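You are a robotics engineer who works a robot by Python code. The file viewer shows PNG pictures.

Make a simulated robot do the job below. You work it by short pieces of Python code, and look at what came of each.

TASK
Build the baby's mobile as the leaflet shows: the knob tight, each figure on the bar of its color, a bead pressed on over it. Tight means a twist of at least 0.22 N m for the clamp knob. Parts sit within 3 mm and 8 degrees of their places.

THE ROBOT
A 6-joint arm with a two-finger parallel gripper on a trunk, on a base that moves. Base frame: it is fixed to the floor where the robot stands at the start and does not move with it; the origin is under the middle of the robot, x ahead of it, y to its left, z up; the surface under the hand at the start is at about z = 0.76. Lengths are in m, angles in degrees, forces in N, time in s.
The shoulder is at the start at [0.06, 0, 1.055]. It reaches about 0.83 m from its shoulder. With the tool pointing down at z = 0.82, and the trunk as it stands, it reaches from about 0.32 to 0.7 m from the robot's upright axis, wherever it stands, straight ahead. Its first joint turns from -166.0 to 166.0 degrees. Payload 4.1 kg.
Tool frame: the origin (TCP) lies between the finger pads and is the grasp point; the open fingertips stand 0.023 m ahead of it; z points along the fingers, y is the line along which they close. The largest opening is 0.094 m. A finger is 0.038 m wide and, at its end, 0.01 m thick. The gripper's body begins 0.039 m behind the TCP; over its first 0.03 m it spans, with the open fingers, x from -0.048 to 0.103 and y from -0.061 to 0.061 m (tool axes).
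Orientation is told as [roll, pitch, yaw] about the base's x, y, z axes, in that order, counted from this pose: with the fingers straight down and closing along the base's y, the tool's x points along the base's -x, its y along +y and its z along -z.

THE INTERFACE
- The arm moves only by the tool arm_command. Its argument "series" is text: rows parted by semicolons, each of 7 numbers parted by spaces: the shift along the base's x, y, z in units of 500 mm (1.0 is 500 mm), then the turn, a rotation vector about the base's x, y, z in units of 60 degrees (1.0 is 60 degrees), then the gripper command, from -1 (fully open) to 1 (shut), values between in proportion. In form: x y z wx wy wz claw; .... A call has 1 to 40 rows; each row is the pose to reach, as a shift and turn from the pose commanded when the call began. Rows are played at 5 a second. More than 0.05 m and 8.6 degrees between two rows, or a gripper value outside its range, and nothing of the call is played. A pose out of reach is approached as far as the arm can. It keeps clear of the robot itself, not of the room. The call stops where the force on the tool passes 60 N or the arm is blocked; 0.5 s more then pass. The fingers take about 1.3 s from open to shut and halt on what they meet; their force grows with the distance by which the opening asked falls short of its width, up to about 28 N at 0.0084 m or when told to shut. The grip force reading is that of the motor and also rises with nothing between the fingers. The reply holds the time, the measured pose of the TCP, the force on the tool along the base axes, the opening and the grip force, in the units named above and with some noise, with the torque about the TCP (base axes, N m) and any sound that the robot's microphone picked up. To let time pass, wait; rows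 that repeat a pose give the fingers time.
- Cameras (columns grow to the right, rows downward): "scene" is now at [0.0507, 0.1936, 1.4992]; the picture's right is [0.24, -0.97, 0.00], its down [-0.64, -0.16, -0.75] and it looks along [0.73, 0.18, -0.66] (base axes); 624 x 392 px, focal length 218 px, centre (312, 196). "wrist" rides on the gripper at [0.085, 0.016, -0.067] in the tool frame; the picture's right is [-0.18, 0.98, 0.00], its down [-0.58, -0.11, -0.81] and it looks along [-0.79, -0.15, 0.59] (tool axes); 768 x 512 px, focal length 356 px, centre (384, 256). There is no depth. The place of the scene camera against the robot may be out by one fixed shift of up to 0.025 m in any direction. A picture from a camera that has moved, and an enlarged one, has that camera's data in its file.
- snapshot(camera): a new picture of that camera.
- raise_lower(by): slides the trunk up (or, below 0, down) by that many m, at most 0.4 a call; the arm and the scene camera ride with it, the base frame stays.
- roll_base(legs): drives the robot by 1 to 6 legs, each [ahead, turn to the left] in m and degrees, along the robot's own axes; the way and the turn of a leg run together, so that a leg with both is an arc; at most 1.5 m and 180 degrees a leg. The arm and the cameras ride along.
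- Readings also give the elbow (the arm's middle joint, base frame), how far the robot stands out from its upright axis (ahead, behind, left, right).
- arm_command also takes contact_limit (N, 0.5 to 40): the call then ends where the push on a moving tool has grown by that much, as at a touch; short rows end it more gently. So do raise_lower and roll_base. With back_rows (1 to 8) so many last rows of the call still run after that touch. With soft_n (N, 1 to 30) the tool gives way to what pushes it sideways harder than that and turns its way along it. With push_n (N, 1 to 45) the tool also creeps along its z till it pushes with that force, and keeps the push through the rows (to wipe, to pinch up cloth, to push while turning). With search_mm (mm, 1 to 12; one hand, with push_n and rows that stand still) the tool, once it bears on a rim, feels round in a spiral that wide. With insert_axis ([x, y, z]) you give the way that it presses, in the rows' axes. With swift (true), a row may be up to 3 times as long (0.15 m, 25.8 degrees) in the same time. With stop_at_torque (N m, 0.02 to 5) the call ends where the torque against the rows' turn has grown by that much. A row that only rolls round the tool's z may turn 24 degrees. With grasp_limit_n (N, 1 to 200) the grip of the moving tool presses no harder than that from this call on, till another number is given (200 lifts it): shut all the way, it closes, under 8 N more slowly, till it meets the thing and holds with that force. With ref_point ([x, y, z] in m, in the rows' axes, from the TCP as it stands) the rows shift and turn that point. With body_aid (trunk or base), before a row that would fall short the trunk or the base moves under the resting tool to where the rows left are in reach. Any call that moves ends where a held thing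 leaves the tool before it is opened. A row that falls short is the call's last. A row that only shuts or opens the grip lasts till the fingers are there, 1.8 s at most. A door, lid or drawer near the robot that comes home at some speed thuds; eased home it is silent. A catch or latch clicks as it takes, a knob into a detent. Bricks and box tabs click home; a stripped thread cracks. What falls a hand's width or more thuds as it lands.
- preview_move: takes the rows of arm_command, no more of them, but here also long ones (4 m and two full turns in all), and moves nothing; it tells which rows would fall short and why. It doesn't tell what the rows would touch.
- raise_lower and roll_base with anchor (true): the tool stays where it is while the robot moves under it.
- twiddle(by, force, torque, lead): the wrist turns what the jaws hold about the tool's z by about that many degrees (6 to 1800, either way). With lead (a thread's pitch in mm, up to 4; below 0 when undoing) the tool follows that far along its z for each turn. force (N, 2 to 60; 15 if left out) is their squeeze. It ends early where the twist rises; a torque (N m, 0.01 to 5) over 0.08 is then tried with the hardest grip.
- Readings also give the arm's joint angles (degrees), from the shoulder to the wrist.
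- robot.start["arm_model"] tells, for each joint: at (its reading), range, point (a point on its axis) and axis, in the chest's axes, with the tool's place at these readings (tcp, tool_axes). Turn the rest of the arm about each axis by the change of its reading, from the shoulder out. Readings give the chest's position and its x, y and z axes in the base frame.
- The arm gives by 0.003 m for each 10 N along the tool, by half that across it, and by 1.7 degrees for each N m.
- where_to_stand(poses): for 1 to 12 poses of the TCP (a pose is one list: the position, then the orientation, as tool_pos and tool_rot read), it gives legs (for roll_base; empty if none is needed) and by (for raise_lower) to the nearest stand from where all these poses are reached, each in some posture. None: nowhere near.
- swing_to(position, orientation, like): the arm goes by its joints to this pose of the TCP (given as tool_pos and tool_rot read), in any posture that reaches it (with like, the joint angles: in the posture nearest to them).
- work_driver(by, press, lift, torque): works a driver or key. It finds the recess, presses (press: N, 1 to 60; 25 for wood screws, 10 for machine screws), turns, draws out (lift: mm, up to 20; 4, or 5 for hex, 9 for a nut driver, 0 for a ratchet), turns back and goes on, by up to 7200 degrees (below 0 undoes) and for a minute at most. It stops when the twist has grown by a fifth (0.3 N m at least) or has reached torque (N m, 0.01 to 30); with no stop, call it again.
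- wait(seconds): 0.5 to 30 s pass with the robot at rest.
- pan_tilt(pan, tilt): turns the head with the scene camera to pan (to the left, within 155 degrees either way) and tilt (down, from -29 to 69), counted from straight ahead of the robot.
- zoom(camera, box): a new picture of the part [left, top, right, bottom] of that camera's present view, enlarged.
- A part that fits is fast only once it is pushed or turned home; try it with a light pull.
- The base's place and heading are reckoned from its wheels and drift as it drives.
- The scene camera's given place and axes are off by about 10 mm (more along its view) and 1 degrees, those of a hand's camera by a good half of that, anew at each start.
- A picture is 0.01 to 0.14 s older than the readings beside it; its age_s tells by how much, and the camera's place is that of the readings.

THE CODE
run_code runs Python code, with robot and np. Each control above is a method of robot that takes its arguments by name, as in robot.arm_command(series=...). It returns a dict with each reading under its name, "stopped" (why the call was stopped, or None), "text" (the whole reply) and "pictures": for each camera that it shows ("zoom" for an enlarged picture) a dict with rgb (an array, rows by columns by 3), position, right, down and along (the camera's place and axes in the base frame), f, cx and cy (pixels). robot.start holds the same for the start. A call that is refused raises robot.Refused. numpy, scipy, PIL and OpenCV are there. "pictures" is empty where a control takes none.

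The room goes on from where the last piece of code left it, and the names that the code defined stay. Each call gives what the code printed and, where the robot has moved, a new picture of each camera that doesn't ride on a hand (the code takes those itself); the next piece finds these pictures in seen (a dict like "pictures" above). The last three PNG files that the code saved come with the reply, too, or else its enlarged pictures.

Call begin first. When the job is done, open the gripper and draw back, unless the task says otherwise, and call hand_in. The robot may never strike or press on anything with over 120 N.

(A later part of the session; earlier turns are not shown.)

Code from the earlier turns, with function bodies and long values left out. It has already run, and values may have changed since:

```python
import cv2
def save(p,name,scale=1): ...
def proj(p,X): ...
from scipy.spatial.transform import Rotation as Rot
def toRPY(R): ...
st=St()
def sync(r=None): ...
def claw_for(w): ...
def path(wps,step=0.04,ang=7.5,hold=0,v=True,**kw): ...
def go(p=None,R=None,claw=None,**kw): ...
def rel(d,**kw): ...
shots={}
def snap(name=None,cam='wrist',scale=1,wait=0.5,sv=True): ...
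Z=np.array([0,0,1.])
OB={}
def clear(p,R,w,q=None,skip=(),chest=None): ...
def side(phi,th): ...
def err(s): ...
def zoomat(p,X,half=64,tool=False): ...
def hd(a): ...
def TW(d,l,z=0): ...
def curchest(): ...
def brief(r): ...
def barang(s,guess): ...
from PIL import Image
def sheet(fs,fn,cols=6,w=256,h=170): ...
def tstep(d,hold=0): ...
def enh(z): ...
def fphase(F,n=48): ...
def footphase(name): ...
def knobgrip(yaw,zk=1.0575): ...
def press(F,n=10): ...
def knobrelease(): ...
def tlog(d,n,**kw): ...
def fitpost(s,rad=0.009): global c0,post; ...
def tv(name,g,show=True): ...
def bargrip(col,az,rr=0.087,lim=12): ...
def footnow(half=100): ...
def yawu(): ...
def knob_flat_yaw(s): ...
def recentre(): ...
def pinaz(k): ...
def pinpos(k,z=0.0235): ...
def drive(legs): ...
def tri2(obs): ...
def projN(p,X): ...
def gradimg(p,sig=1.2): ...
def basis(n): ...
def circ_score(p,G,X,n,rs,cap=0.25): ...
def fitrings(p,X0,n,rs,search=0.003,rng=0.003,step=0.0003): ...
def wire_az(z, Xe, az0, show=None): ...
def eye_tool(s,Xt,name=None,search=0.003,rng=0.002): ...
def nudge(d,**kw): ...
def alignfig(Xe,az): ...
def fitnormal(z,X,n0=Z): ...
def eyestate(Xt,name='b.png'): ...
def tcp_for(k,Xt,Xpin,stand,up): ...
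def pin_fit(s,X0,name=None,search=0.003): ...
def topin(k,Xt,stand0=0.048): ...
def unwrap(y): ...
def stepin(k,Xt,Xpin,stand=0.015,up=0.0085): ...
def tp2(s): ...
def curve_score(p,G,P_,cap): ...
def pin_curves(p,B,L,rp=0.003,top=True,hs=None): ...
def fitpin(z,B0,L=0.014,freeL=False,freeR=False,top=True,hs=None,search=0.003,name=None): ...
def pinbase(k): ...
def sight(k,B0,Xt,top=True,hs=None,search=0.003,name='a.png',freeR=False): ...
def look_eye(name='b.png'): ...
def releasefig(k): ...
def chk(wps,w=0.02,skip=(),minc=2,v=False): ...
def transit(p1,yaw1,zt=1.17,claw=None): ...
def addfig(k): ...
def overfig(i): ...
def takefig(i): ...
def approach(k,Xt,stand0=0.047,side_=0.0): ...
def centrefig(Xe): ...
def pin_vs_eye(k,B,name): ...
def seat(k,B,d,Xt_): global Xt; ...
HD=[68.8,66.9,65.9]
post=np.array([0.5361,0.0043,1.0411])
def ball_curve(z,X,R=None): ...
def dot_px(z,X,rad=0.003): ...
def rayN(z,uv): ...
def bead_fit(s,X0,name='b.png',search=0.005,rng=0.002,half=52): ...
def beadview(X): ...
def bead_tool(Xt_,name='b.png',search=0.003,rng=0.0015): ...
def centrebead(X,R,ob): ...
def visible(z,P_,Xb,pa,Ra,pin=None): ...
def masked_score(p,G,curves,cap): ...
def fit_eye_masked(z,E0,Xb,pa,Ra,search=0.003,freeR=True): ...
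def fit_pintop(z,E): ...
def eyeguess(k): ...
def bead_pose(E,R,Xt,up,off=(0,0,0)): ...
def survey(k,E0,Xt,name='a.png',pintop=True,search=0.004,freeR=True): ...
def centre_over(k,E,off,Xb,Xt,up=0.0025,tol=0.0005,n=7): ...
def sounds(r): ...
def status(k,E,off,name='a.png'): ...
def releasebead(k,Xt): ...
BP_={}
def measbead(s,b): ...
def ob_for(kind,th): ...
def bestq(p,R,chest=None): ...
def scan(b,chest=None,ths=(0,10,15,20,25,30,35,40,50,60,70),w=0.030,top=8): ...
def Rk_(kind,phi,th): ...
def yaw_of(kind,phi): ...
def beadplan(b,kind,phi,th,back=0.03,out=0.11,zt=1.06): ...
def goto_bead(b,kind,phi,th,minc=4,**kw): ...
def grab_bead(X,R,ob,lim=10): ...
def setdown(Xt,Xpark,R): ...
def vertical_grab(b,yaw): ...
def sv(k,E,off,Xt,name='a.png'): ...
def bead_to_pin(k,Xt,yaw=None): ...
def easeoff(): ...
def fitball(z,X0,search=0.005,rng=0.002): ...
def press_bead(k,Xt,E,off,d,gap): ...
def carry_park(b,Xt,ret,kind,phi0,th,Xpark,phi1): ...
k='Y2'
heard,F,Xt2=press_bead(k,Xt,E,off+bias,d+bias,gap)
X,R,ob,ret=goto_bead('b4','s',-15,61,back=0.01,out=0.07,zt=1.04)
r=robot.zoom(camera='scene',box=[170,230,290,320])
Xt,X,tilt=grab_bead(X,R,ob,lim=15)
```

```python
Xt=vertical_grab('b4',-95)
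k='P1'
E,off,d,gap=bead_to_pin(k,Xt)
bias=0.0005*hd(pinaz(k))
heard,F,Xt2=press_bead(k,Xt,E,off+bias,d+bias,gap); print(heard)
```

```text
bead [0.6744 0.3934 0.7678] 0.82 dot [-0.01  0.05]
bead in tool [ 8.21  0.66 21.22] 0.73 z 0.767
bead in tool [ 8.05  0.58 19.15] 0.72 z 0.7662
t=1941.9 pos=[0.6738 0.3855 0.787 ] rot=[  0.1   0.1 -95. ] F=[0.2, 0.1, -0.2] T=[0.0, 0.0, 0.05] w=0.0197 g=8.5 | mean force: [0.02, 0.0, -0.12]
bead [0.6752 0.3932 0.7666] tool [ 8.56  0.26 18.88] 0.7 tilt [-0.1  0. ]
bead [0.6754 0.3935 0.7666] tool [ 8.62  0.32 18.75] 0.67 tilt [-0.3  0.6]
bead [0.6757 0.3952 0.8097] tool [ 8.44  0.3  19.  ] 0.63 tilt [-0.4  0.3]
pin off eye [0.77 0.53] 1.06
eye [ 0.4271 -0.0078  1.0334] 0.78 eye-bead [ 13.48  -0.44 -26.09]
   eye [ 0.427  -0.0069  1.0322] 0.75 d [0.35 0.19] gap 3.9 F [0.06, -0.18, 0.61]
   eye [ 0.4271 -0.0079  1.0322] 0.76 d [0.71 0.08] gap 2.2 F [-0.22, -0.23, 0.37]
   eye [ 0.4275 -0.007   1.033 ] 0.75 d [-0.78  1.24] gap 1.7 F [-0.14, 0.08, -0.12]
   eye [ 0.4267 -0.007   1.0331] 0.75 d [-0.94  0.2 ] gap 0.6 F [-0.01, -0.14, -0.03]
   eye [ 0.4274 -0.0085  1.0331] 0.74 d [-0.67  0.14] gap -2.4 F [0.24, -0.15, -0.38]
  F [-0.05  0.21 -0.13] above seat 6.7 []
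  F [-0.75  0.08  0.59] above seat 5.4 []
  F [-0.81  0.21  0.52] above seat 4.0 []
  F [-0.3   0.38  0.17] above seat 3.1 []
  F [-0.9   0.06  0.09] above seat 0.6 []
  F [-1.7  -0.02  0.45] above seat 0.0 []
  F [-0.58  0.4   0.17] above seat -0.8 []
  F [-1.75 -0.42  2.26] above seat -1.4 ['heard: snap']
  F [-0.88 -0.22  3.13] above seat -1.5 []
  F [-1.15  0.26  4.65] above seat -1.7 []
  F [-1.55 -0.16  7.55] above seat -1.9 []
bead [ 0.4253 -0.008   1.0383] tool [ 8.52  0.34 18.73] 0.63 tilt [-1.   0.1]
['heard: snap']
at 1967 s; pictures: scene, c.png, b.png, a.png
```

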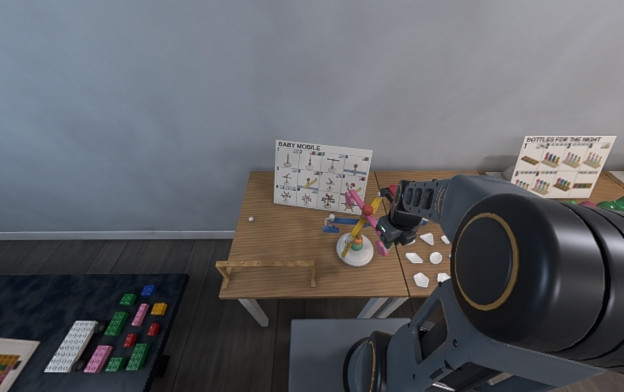

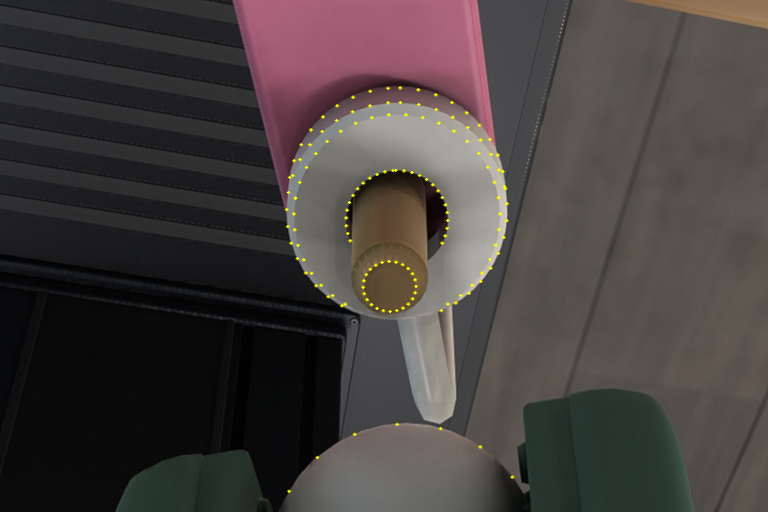

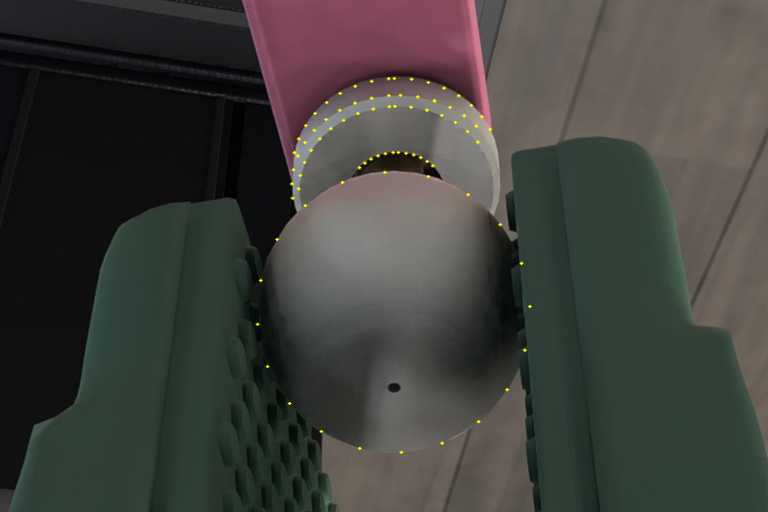

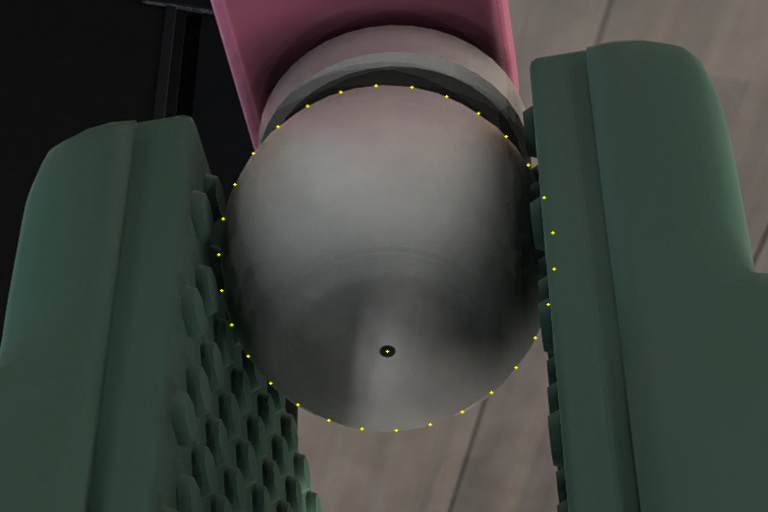

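```python
easeoff(); X=releasebead(k,Xt2)
ch=curchest()
for zc in (1.05,1.0,0.95,0.9):
    c2=(np.r_[ch[0][:2],zc],ch[1])
    for kind,phi,th in [('u',-160,0),('u',20,10),('s',20,10),('u',20,20)]:
        R=Rk_(kind,phi,th); ob=ob_for(kind,th); p=BP_['b5']-R@ob; q,e=bestq(p,R,c2)
        c_=clear(p,R,0.030,q,skip=('b5',),chest=c2); print(zc,kind,phi,th,round(e,4),q.round(0),{k_:(round(v[0]*1000),v[1]) for k_,v in c_.items() if v[0]<0.06})
```

```text
eased [0.45, 0.08, -1.88]
open [] [0.18, 0.12, -0.77]
bead [ 0.4249 -0.0074  1.0402] tool [ 8.97  0.54 19.01] 0.82 tilt [-0.3 -0.1]
1.05 u -160 0 0.0491 [ -36.   95.    4.    0.   80. -172.] {'rack': (33, 'fore0'), 'table': (3, 'tip+')}
1.05 u 20 10 0.0285 [-36.  96.   2.  -0.  71.   2.] {'rack': (27, 'fore0'), 'table': (2, 'tip+')}
1.05 s 20 10 0.0352 [ -36.   96.    2.   -0.   71. -172.] {'rack': (27, 'fore0'), 'table': (2, 'tip+')}
1.05 u 20 20 0.0004 [-36.  92.  12.  -1.  56.   2.] {'rack': (44, 'fore0'), 'table': (2, 'tip+')}
1.0 u -160 0 0.0451 [ -36.   82.   22.    0.   76. -172.] {'rack': (50, 'fore0'), 'table': (3, 'tip+')}
1.0 u 20 10 0.024 [-36.  92.   2.  -0.  76.   2.] {'rack': (3, 'fore0'), 'table': (2, 'tip+')}
1.0 s 20 10 0.032 [ -36.   92.    3.   -0.   75. -172.] {'rack': (6, 'fore0'), 'table': (2, 'tip+')}
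1.0 u 20 20 0.0001 [-36.  80.  27.  -1.  53.   2.] {'rack': (58, 'fore0'), 'table': (2, 'tip+')}
0.95 u -160 0 0.0442 [ -36.   77.   22.    0.   80. -172.] {'rack': (28, 'fore0'), 'table': (3, 'tip+')}
0.95 u 20 10 0.0231 [-36.  88.   2.  -0.  80.   2.] {'rack': (-20, 'fore0'), 'table': (2, 'tip+')}
0.95 s 20 10 0.0315 [ -36.   87.    4.   -0.   79. -172.] {'rack': (-15, 'fore0'), 'table': (2, 'tip+')}
0.95 u 20 20 0.0001 [-36.  74.  29.  -1.  57.   2.] {'rack': (41, 'fore0'), 'table': (2, 'tip+')}
0.9 u -160 0 0.0468 [ -36.   74.   21.    0.   85. -172.] {'rack': (3, 'fore0'), 'table': (3, 'tip+')}
0.9 u 20 10 0.0258 [-36.  84.   2.  -0.  84.   2.] {'rack': (-42, 'fore0'), 'table': (2, 'tip+')}
0.9 s 20 10 0.0334 [ -36.   83.    3.   -0.   84. -172.] {'rack': (-40, 'fore0'), 'table': (2, 'tip+')}
0.9 u 20 20 0.0 [-36.  72.  25.  -1.  63.   2.] {'rack': (11, 'fore0'), 'table': (2, 'tip+')}
at 1972 s; pictures: scene, b.png, c.png
```

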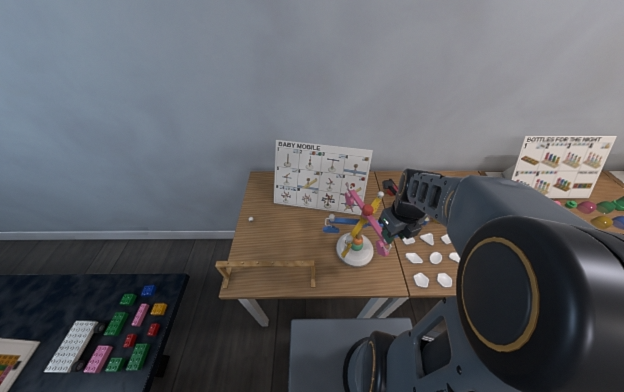

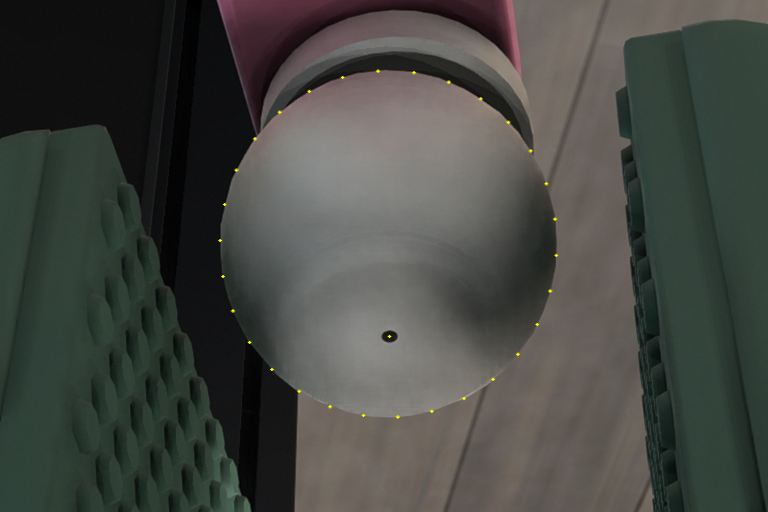

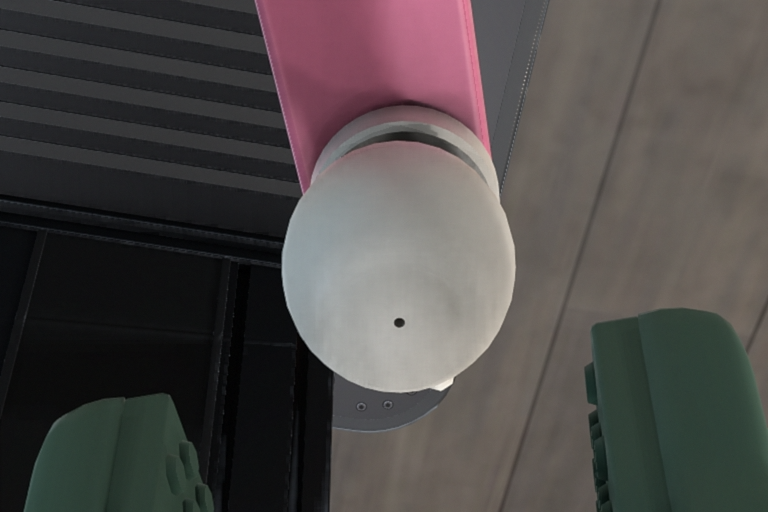

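```python
transit(TW(0.50,0.48,1.2),20,zt=1.2,claw=claw_for(0.031))
r=robot.raise_lower(by=-0.09); st.last=r; sync(r); print(brief(r))
R,ob,pg,p1,p2,p3=beadplan('b5','u',20,28,back=0.0,out=0.10,zt=1.0)
wps=[(p3,R),(p2,R),(p1,R),(pg,R)]
chk(wps,w=0.031,skip=('b5',),minc=1,v=True)
r=path(wps[:2],v=False); r=go(p1,R,hold=2,v=False,contact_limit=6); print(r['stopped'])
s=snap('bd',sv=False); X,sc,dd_,hgt,z=bead_fit(s,BP_['b5'],'a.png',0.006,0.002); print('bead',X.round(4),round(sc,2),'err',err(s),st.last['joint angles'])
ret=(p1-pg,p2-pg,p3)
```

```text
t=1980.7 pos=[0.6064 0.3329 1.1095] rot=[-0.1  0.5 20. ] F=[0.2, -0.4, -0.7] T=[0.02, 0.01, 0.0] w=0.0309 g=0.0
[0.755 0.388 1.   ] q [-36.  46.  66.  -2.  40.   3.] err 0.0000 jump 3 {}
[0.755 0.388 0.88 ] q [-36.  56.  69.  -2.  27.   4.] err 0.0000 jump 2 {}
[0.79  0.401 0.813] q [-36.  72.  50.  -2.  30.   4.] err 0.0000 jump 4 {'table': (24, 'tip+')}
[0.799 0.404 0.791] q [-36.  78.  43.  -2.  32.   3.] err 0.0000 jump 4 {'table': (2, 'tip+')}

None
bead [0.7958 0.4048 0.7676] 0.79 err [ 1.86 -1.27  3.    0.17 -0.26  0.05] [-36.1, 71.7, 0.0, 50.0, -1.6, 29.9, 3.0]
at 1987 s; pictures: scene, a.png
```

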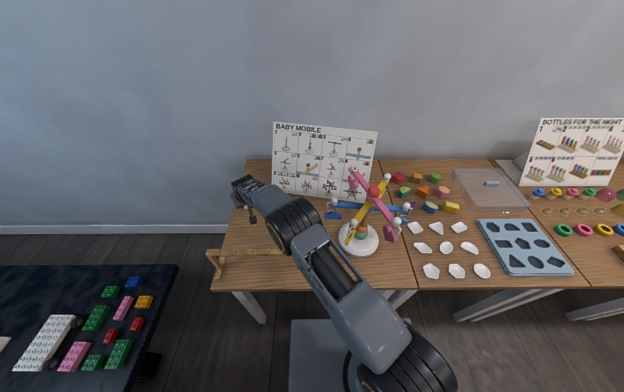

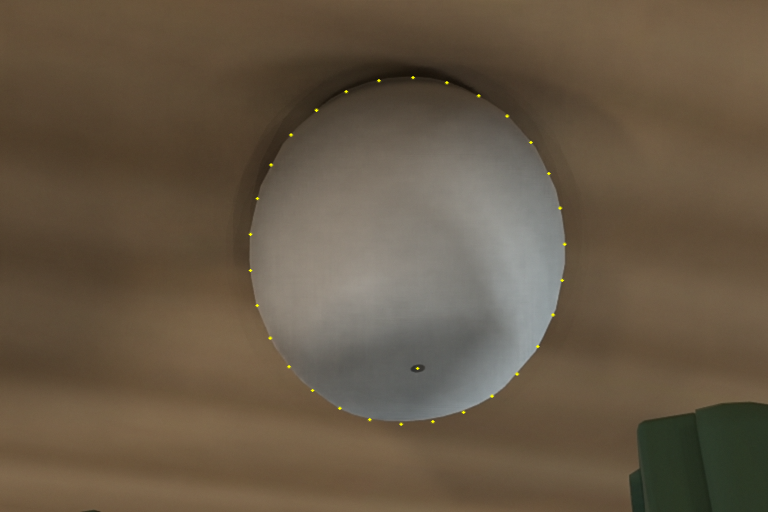

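```python
Xt,X,tilt=grab_bead(X,R,ob)
r=rel(ret[0]+[0,0,0.004],v=False)
PARK=TW(0.575,0.525,0.768)
chk([(PARK-R@Xt+[0,0,0.012],R)],w=0.021,skip=('b5',),minc=10,v=True)
BP_['b5']=setdown(Xt,PARK,R); OB['b5']=OB['b5']+(BP_['b5']-OB['b5'].mean(0))
Xt=vertical_grab('b5',20)
```

```text
bead in tool [15.56 -1.18 22.  ] 0.68 z 0.7677
bead in tool [14.4  -1.3  19.59] 0.68 z 0.7669
bead in tool [14.13 -0.   18.45] 0.67 z 0.7674
t=1994.9 pos=[0.7995 0.4077 0.7901] rot=[  0.1 -28.4  20. ] F=[0.4, -0.3, 0.5] T=[0.01, 0.0, -0.03] w=0.0198 g=8.0 | mean force: [0.11, 0.15, 0.11]
bead [0.7974 0.4049 0.7685] tool [13.83  0.37 17.91] 0.73 tilt [1.7 0.3]
[0.695 0.359 0.802] q [-36.  55.  88.  -5.   9.   7.] err 0.0000 jump 6 {'table': (13, 'tip+')}

bead [0.6906 0.3596 0.7797] tool [13.71  0.28 18.19] 0.66 tilt [1.7 0.3]
touch 4 1.5 stopped in row 2: the force on the tool changed by as much as was asked; the commanded pose now lies on the row's line, as far along as the tool got
bead [0.691  0.3604 0.767 ] tool [13.64  0.28 18.2 ] 0.73 tilt [2.1 0.5]
bead [0.6907 0.3604 0.767 ] tool [13.76  0.16 17.77] 0.74 tilt [2.1 0.2]
bead [0.6908 0.3592 0.7669] 0.85 dot [-0.04 -0.03]
bead in tool [ 7.36  2.43 20.23] 0.88 z 0.7684
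bead in tool [ 8.01  1.51 18.15] 0.88 z 0.7675
bead in tool [ 9.21 -0.24 18.  ] 0.88 z 0.7676
t=2016.3 pos=[0.6978 0.3632 0.7851] rot=[ 0.  -0.1 20. ] F=[0.1, 0.2, -0.3] T=[0.0, 0.01, -0.05] w=0.02 g=8.2 | mean force: [0.09, -0.11, 0.21]
bead [0.6904 0.3601 0.7677] tool [ 8.94  0.34 17.59] 0.79 tilt [-0.2 -0.6]
bead [0.6904 0.3602 0.7678] tool [ 8.99  0.37 17.52] 0.76 tilt [-0.3 -0.7]
bead [0.6885 0.3613 0.8057] tool [ 8.78  0.34 17.8 ] 0.67 tilt [ 0.2 -0.7]
at 2019 s; pictures: scene, a.png, b.png
```

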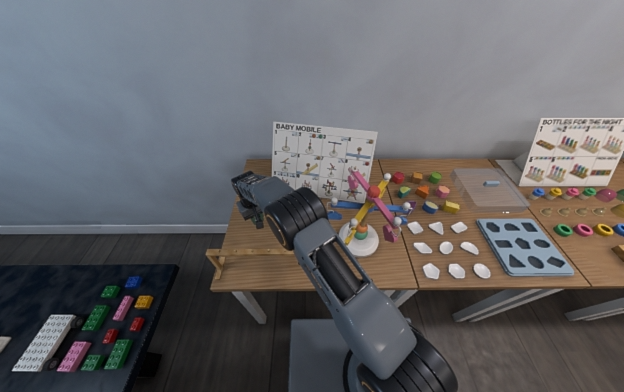

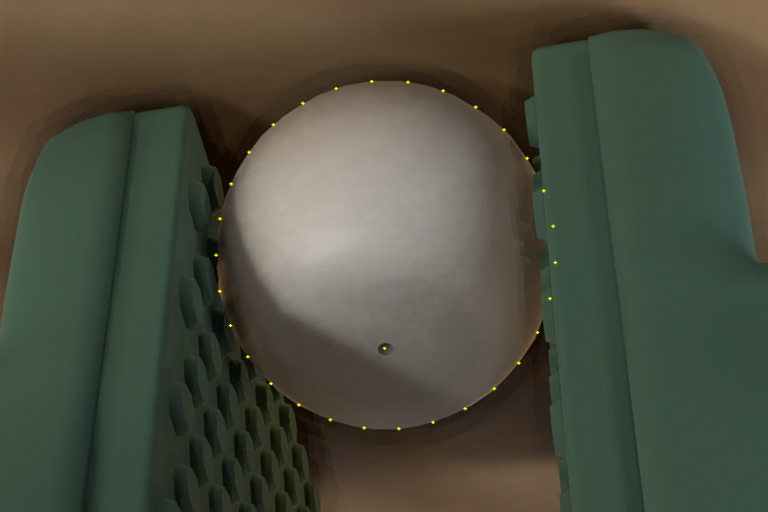

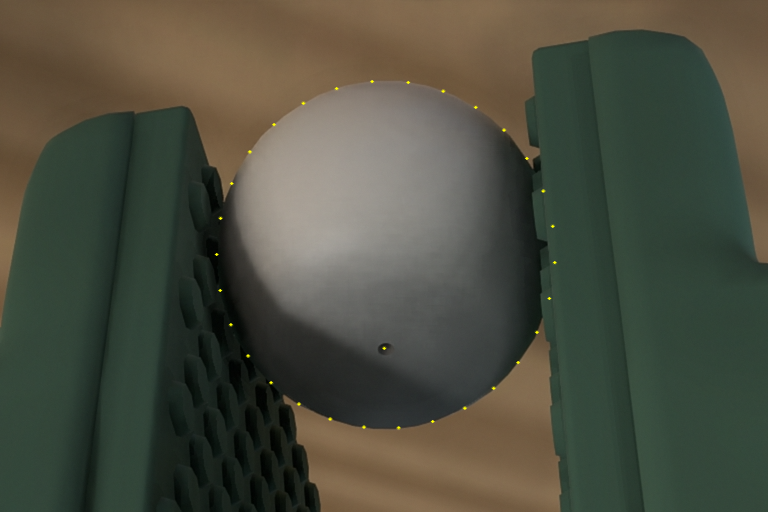

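```python
wps=[(np.r_[TW(0.54,0.49)[:2],0.98],st.R)]
chk(wps,w=0.02,minc=10); r=path(wps,v=False)
r=robot.raise_lower(by=0.09); st.last=r; sync(r); r=go(st.p,[0,0,20],v=False)
k='P2'
E,off,d,gap=bead_to_pin(k,Xt)
bias=0.0005*hd(pinaz(k))
heard,F,Xt2=press_bead(k,Xt,E,off+bias,d+bias,gap); print(heard)
```

```text
pin off eye [-0.31 -0.37] 0.91
eye [0.6448 0.0166 1.0319] 0.73 eye-bead [-17.05   0.97 -26.14]
   eye [0.6437 0.0178 1.0315] 0.78 d [0.12 0.33] gap 3.7 F [-0.43, 0.0, -0.14]
   eye [0.6428 0.0173 1.0327] 0.78 d [ 0.92 -0.5 ] gap 3.0 F [0.44, -0.22, -0.32]
   eye [0.6428 0.0176 1.0322] 0.78 d [ 0.08 -0.27] gap 2.2 F [-0.14, -0.04, -0.56]
   eye [0.643  0.0166 1.0311] 0.78 d [ 0.57 -0.33] gap 1.2 F [-0.15, 0.37, 0.2]
   eye [0.644  0.0165 1.0327] 0.78 d [0.37 0.63] gap -0.9 F [-0.24, 0.36, 0.07]
   eye [0.6438 0.017  1.0325] 0.79 d [ 0.31 -0.38] gap -2.5 F [-0.01, -0.04, 0.1]
  F [0.39 0.   0.17] above seat 6.8 []
  F [0.34 0.27 1.62] above seat 6.4 []
  F [1.16 0.38 3.57] above seat 5.3 []
  F [0.86 0.29 1.1 ] above seat 4.0 []
  F [0.69 0.29 0.25] above seat 1.7 []
  F [ 0.3  -0.09  0.25] above seat 0.7 []
  F [1.22 0.31 0.72] above seat 0.2 []
  F [0.54 0.15 0.61] above seat -1.7 []
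  F [ 1.06 -0.16  1.95] above seat -1.8 ['heard: snap']
  F [ 0.33 -0.2   6.36] above seat -2.1 []
bead [0.6443 0.0161 1.0389] tool [ 8.54  0.34 17.71] 0.71 tilt [-0.  -0.4]
['heard: snap']
at 2044 s; pictures: scene, c.png, b.png, a.png
```

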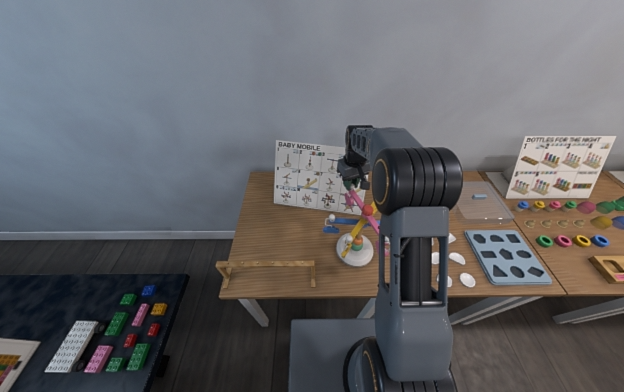

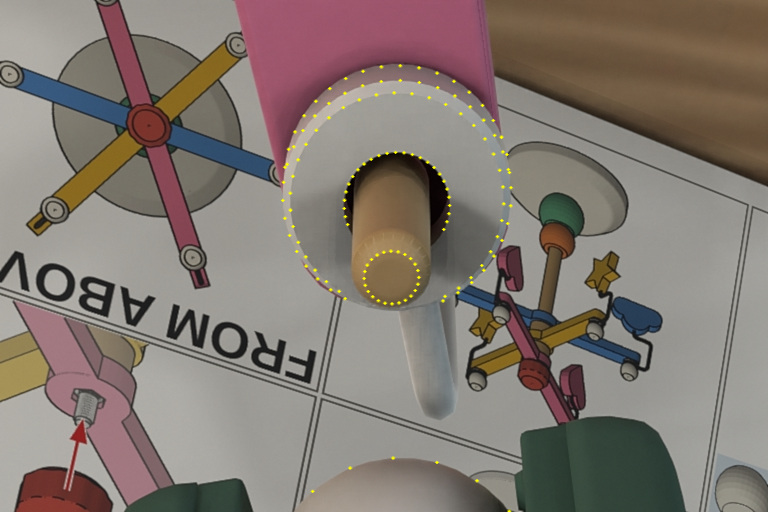

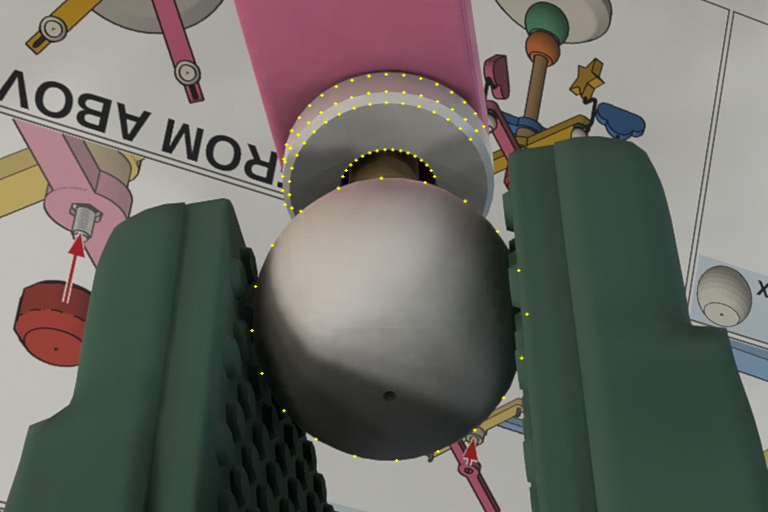

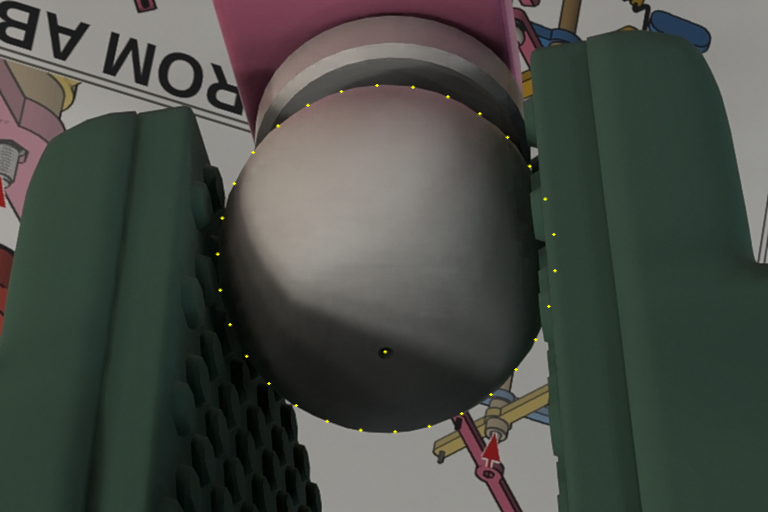

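```python
easeoff(); X=releasebead(k,Xt2)
print(X)
import inspect
p=robot.snapshot(camera='wrist')
from PIL import Image
Image.fromarray(p['pictures']['wrist']['rgb']).save('w.png')
print(p['text'])
```

```text
eased [0.4, 0.12, 1.32]
open [] [0.0, 0.01, 0.36]
bead [0.6443 0.0161 1.0394] tool [ 8.6   0.27 17.57] 0.85 tilt [ 0.3 -0.5]
[0.6443 0.0161 1.0394]
taken
at 2048 s; pictures: scene, b.png, c.png, w.png
```

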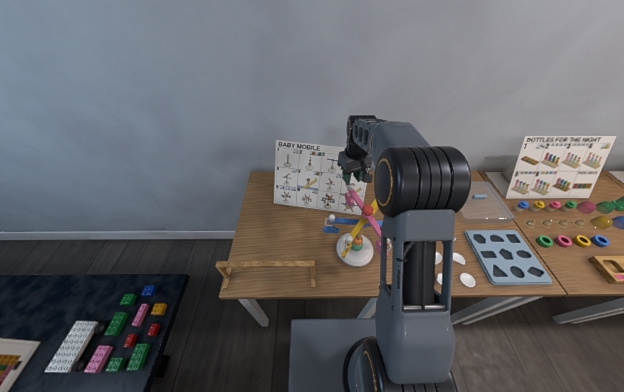

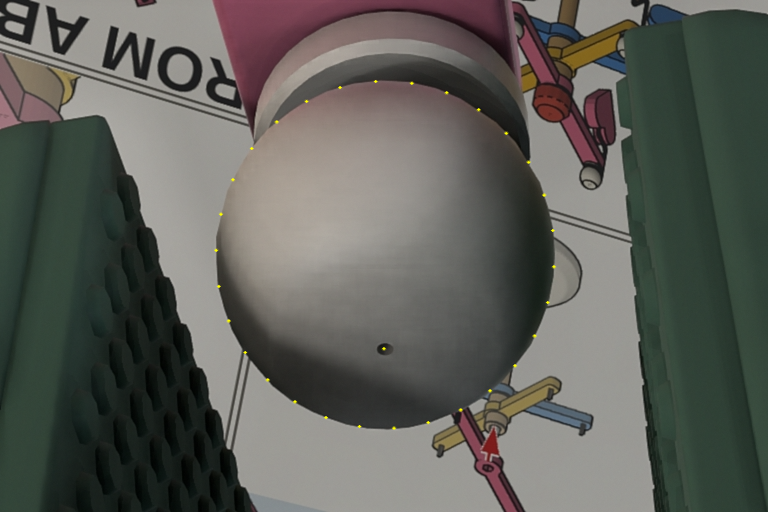

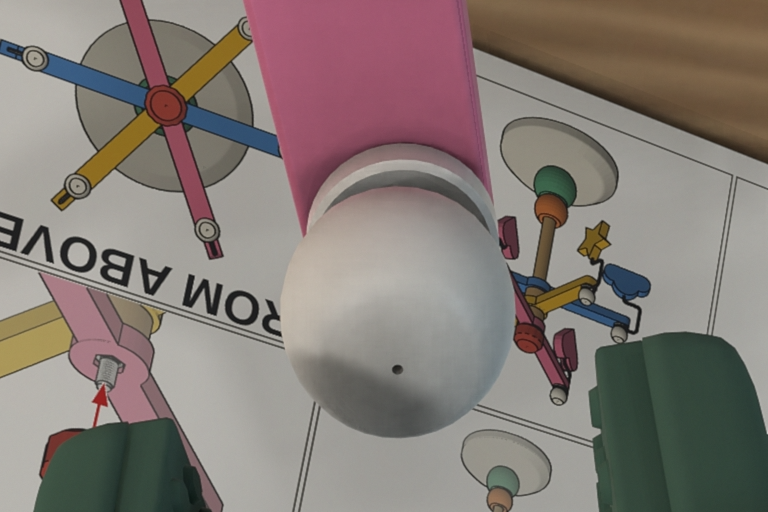

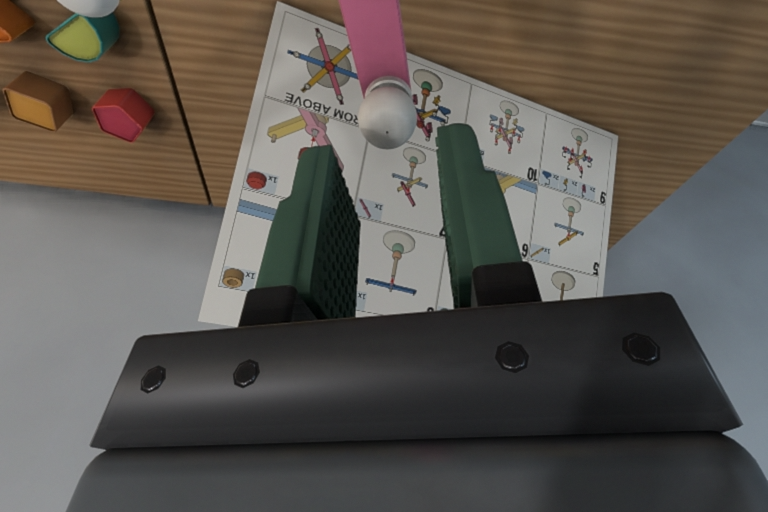

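```python
print(st.p, toRPY(st.R))
r=transit(TW(0.485,0.175,1.20),-45,zt=1.2)
print(r['text'])
g=tv('top17',HD)
save(shots['top17'],'top17.png',2)
```

```text
[0.6536 0.0185 1.0854] [0.  0.  5.9]
time_s: 2050.5
tool_pos: [0.5032, 0.0284, 1.1985]
tool_rot: [0.2, -0.3, -46.4]
contact_force: [-0.2, -0.2, -0.6]
wrist_torque: [-0.03, -0.03, 0.02]
width: 0.03
grip_force: 0.1
joint angles: [1.1, 2.7, 0.0, 106.7, 0.0, 70.2, 29.7]
elbow: [0.1887, 0.1207, 1.4555]
joints allow a turn about the tool's z of: [140.0, -200.0]
trunk travel left (down, up): [-0.575, 0.015]
robot x, y, heading: [0.0788, 0.15, -15.5]
stands out: [0.491, 0.257, 0.276, 0.268]
chest position: [0.0788, 0.1523, 1.1443]
chest axes: [[0.9639, -0.2664, -0.0002], [0.2664, 0.9639, -0.0001], [0.0002, 0.0, 1.0]]
head pan, tilt: [-0.1, 50.0]
[0.5361 0.0047 1.0411]
[68.8, 66.7, 66.6] ((1.43, 0.0611, 428), array([0.5368, 0.0042]), array([ 0.  , -0.  , 75.61]))
at 2055 s; pictures: scene, a.png, top17.png
```

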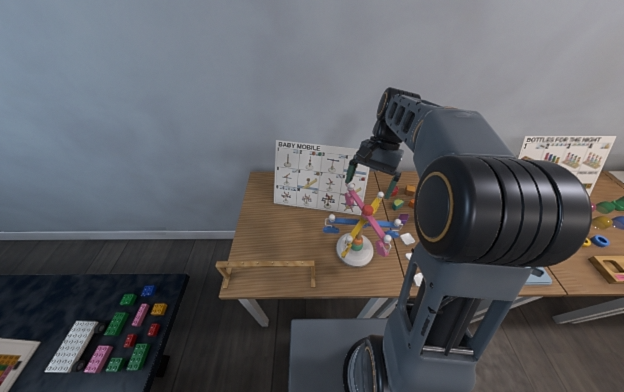

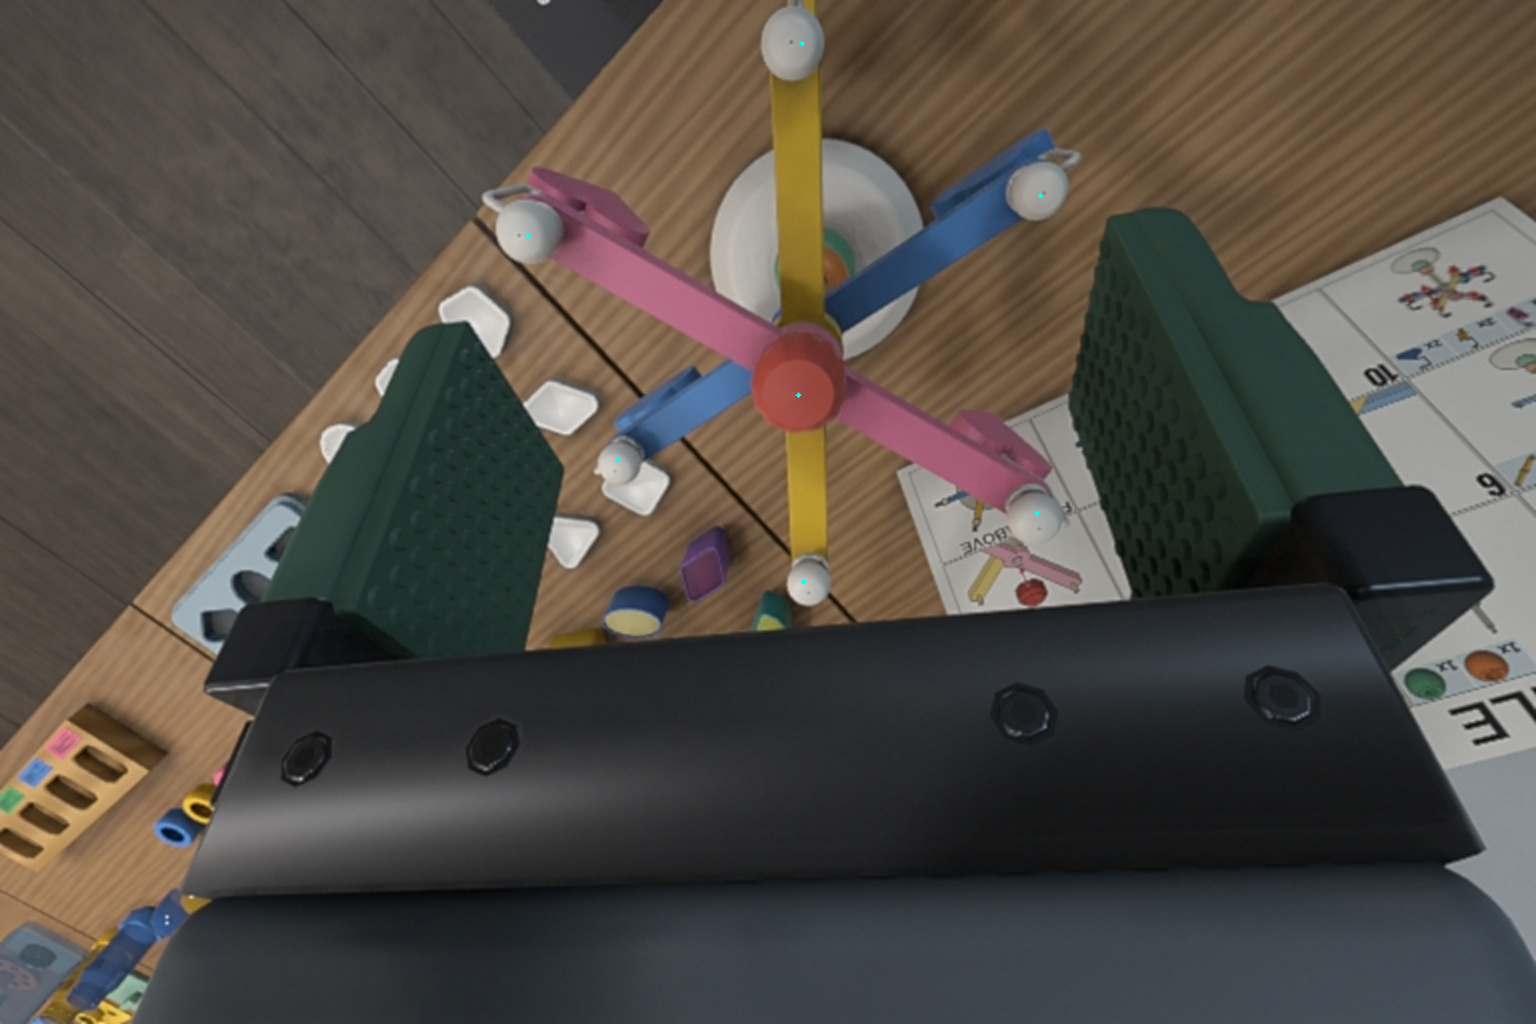

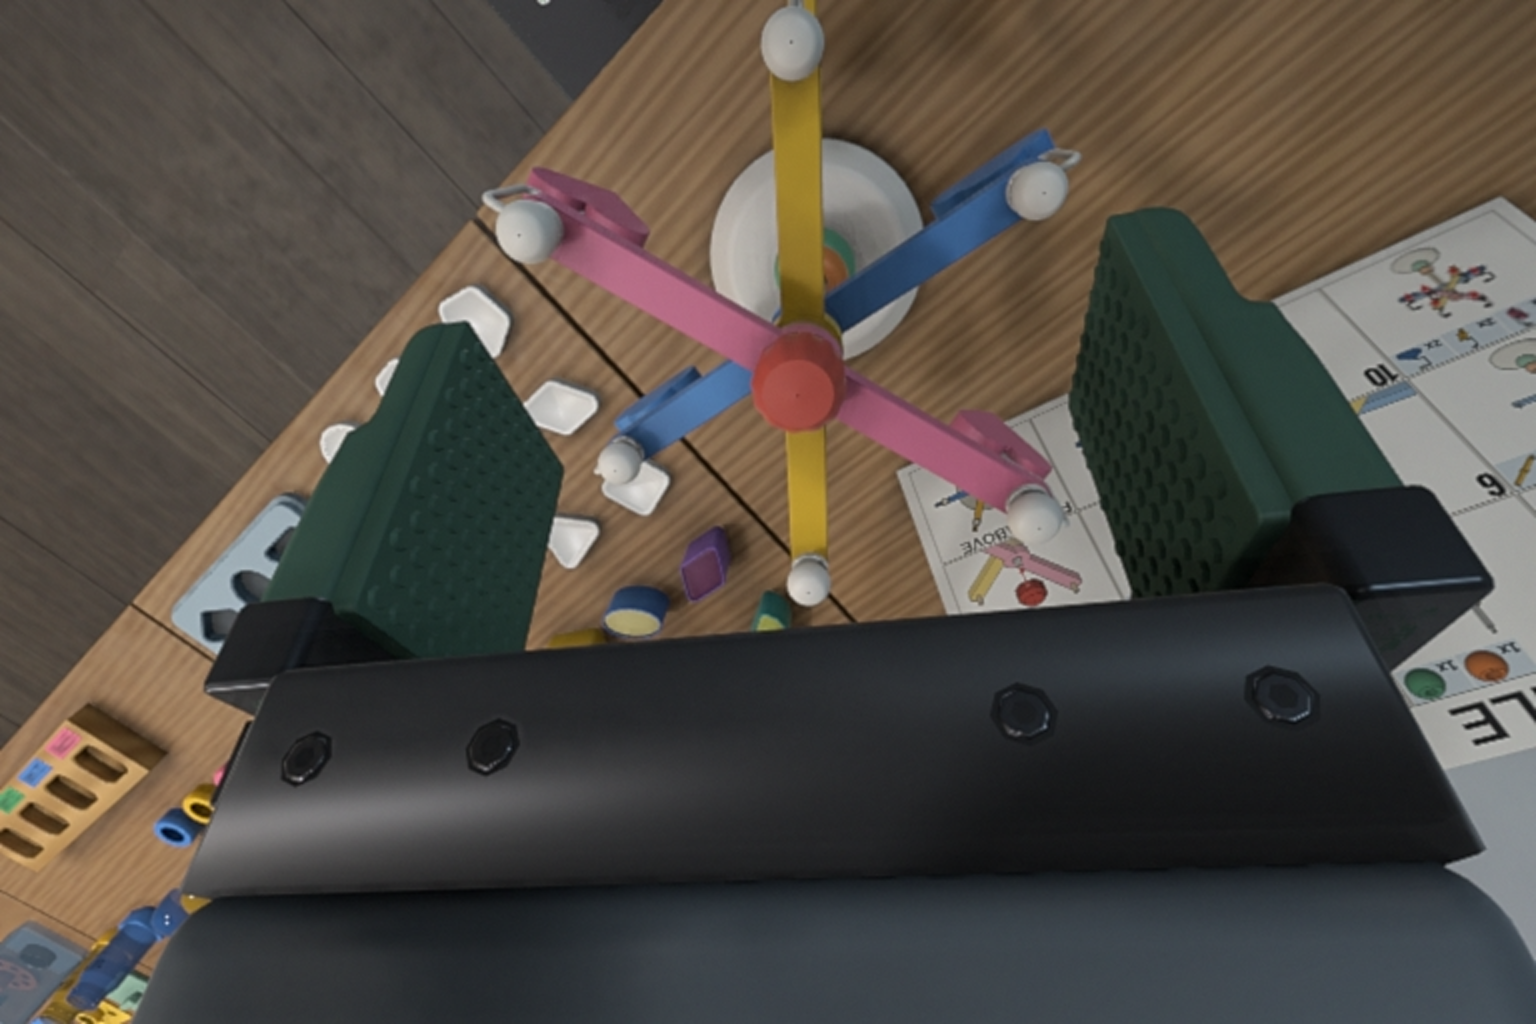

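```python
p=shots['top17']
tiles=[]
for k in ['B1','B2','Y1','Y2','P1','P2']:
    X=pinbase(k); az=np.radians(pinaz(k)); 
    z=zoomat(p,X,half=48)
    a=z['rgb'].copy()
    e=X-post; e[2]=0; e/=np.linalg.norm(e)
    for da,col in((0,(0,255,0)),(8,(255,0,0)),(-8,(255,0,0))):
        ee=Rot.from_rotvec([0,0,np.radians(da)]).apply(e)
        for s in np.arange(0.008,0.03,0.002):
            u=proj(z,X+Z*0.0015+ee*s); cv2.circle(a,(int(u[0]),int(u[1])),2,col,-1)
    cv2.putText(a,k,(10,30),0,1,(255,255,0),2)
    tiles.append(a); print(k,X.round(4),pinaz(k),a.shape)
save(np.vstack([np.hstack(tiles[0:2]),np.hstack(tiles[2:4]),np.hstack(tiles[4:6])]),'a.png')
```

```text
B1 [0.5759 0.1072 0.973 ] 68.80000000000001 (512, 768, 3)
B2 [ 0.4963 -0.0979  0.973 ] -111.19999999999999 (512, 768, 3)
Y1 [0.47   0.0926 1.001 ] 126.89999999999998 (512, 768, 3)
Y2 [ 0.6021 -0.0833  1.001 ] -53.10000000000002 (512, 768, 3)
P1 [ 0.4267 -0.0066  1.0288] -174.10000000000002 (512, 768, 3)
P2 [0.6455 0.016  1.0288] 5.899999999999977 (512, 768, 3)
at 2055 s; pictures: a.png
```

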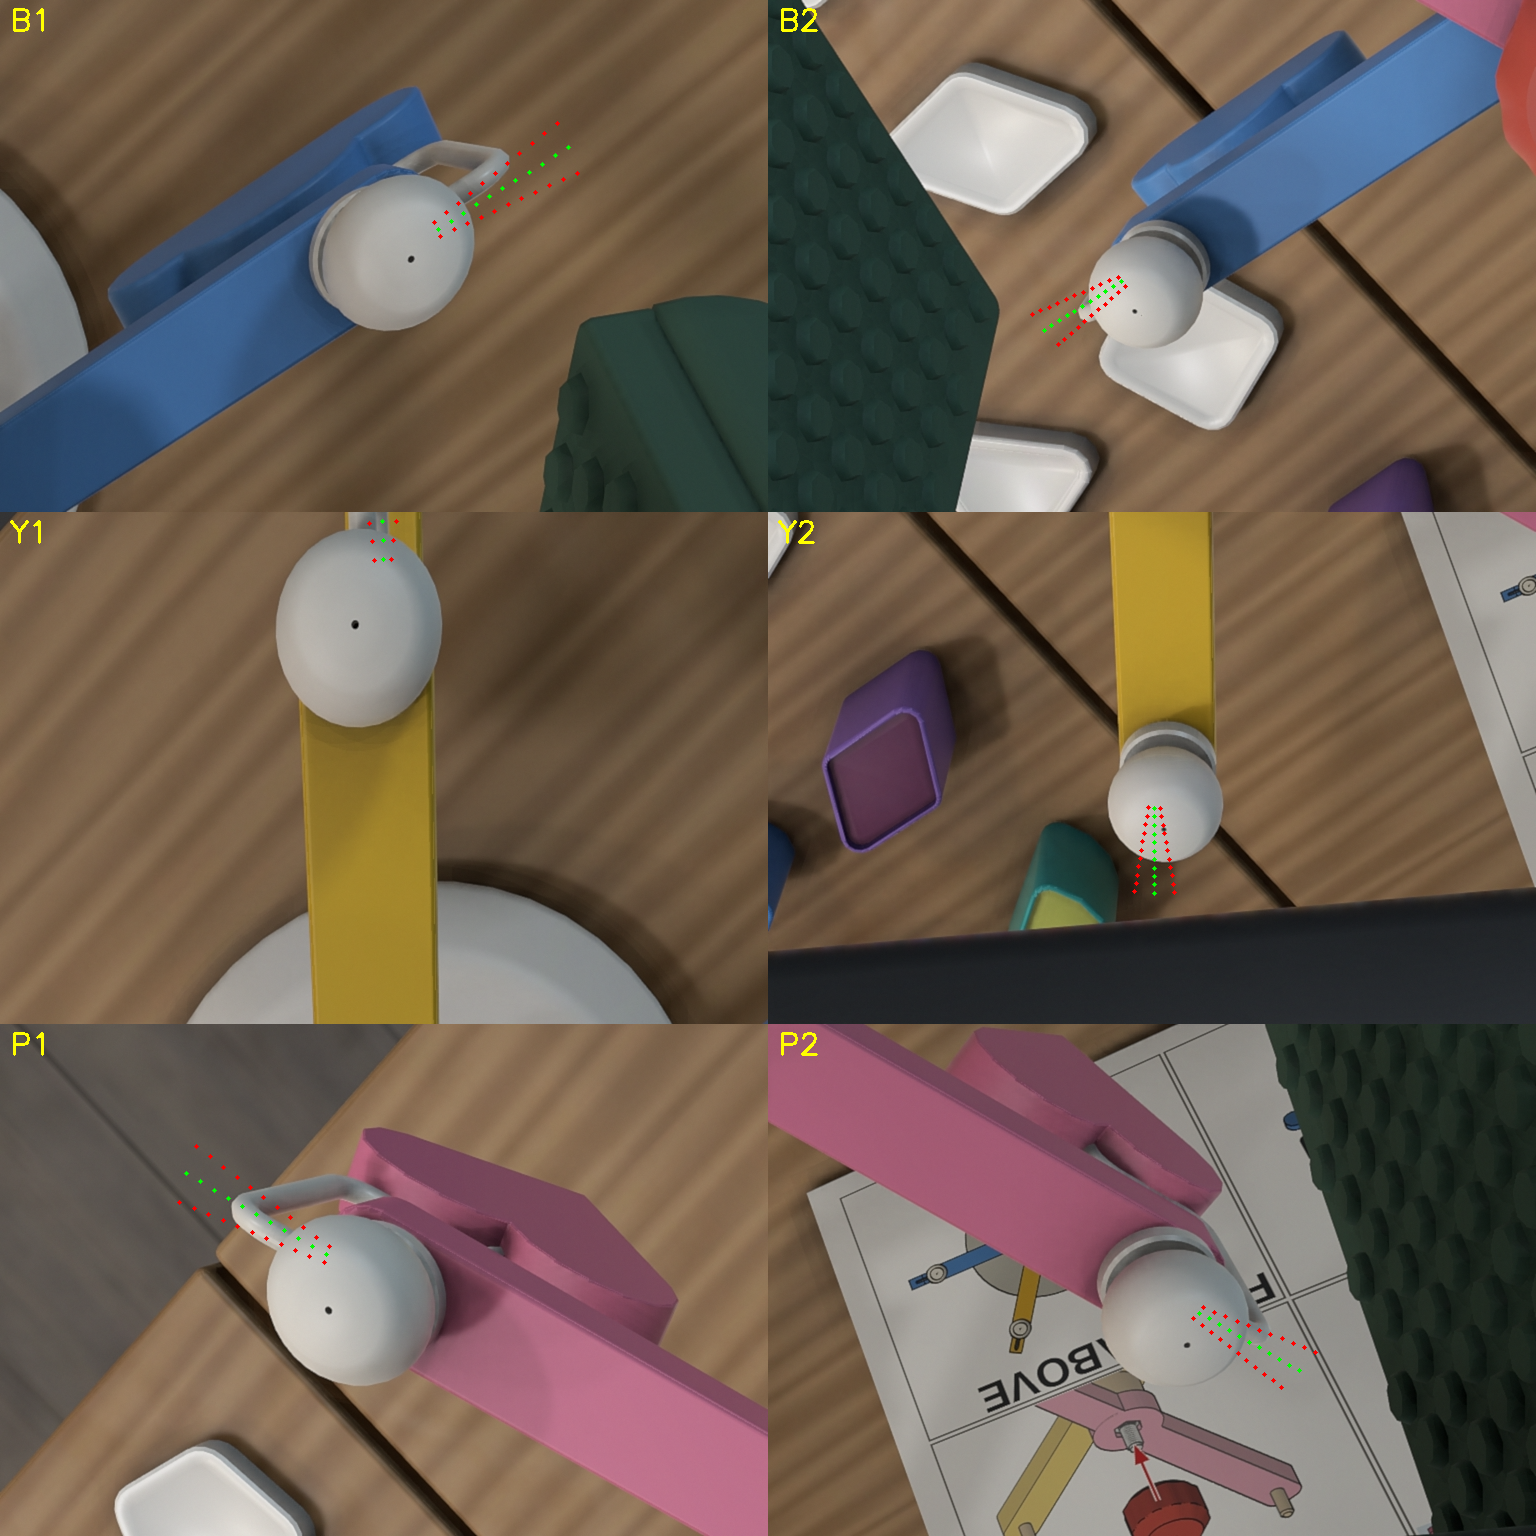

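```python
names=[n for n in shots if n.startswith('top')]
print(names)
tiles=[]
for n in names[-6:]:
    p=shots[n]
    # rectify onto the knob-top plane
    s=np.linspace(-0.022,0.022,400)
    pts=np.array([[post[0]-a,post[1]-b,1.051] for a in s for b in s])
    Rc=np.array([p['right'],p['down'],p['along']]); q=(pts-np.array(p['position']))@Rc.T
    u=(p['f']*q[:,0]/q[:,2]+p['cx']).reshape(400,400).astype(np.float32); v=(p['f']*q[:,1]/q[:,2]+p['cy']).reshape(400,400).astype(np.float32)
    a=cv2.remap(p['rgb'],u-0.5,v-0.5,cv2.INTER_CUBIC); a=np.clip(a*1.4,0,255).astype(np.uint8)
    cv2.putText(a,n,(10,30),0,1,(255,255,0),2); tiles.append(a)
save(np.vstack([np.hstack(tiles[:3]),np.hstack(tiles[3:])]),'a.png')
```

```text
['top1', 'top2', 'top2z', 'top3', 'top4', 'top5', 'top6', 'top7', 'top8', 'top9', 'top9f', 'top10', 'top10f', 'top11', 'top11f', 'top12', 'top12f', 'top13', 'top13f', 'top14', 'top14f', 'top15', 'top15f', 'top16', 'top16f', 'top17', 'top17f']
at 2055 s; pictures: a.png
```

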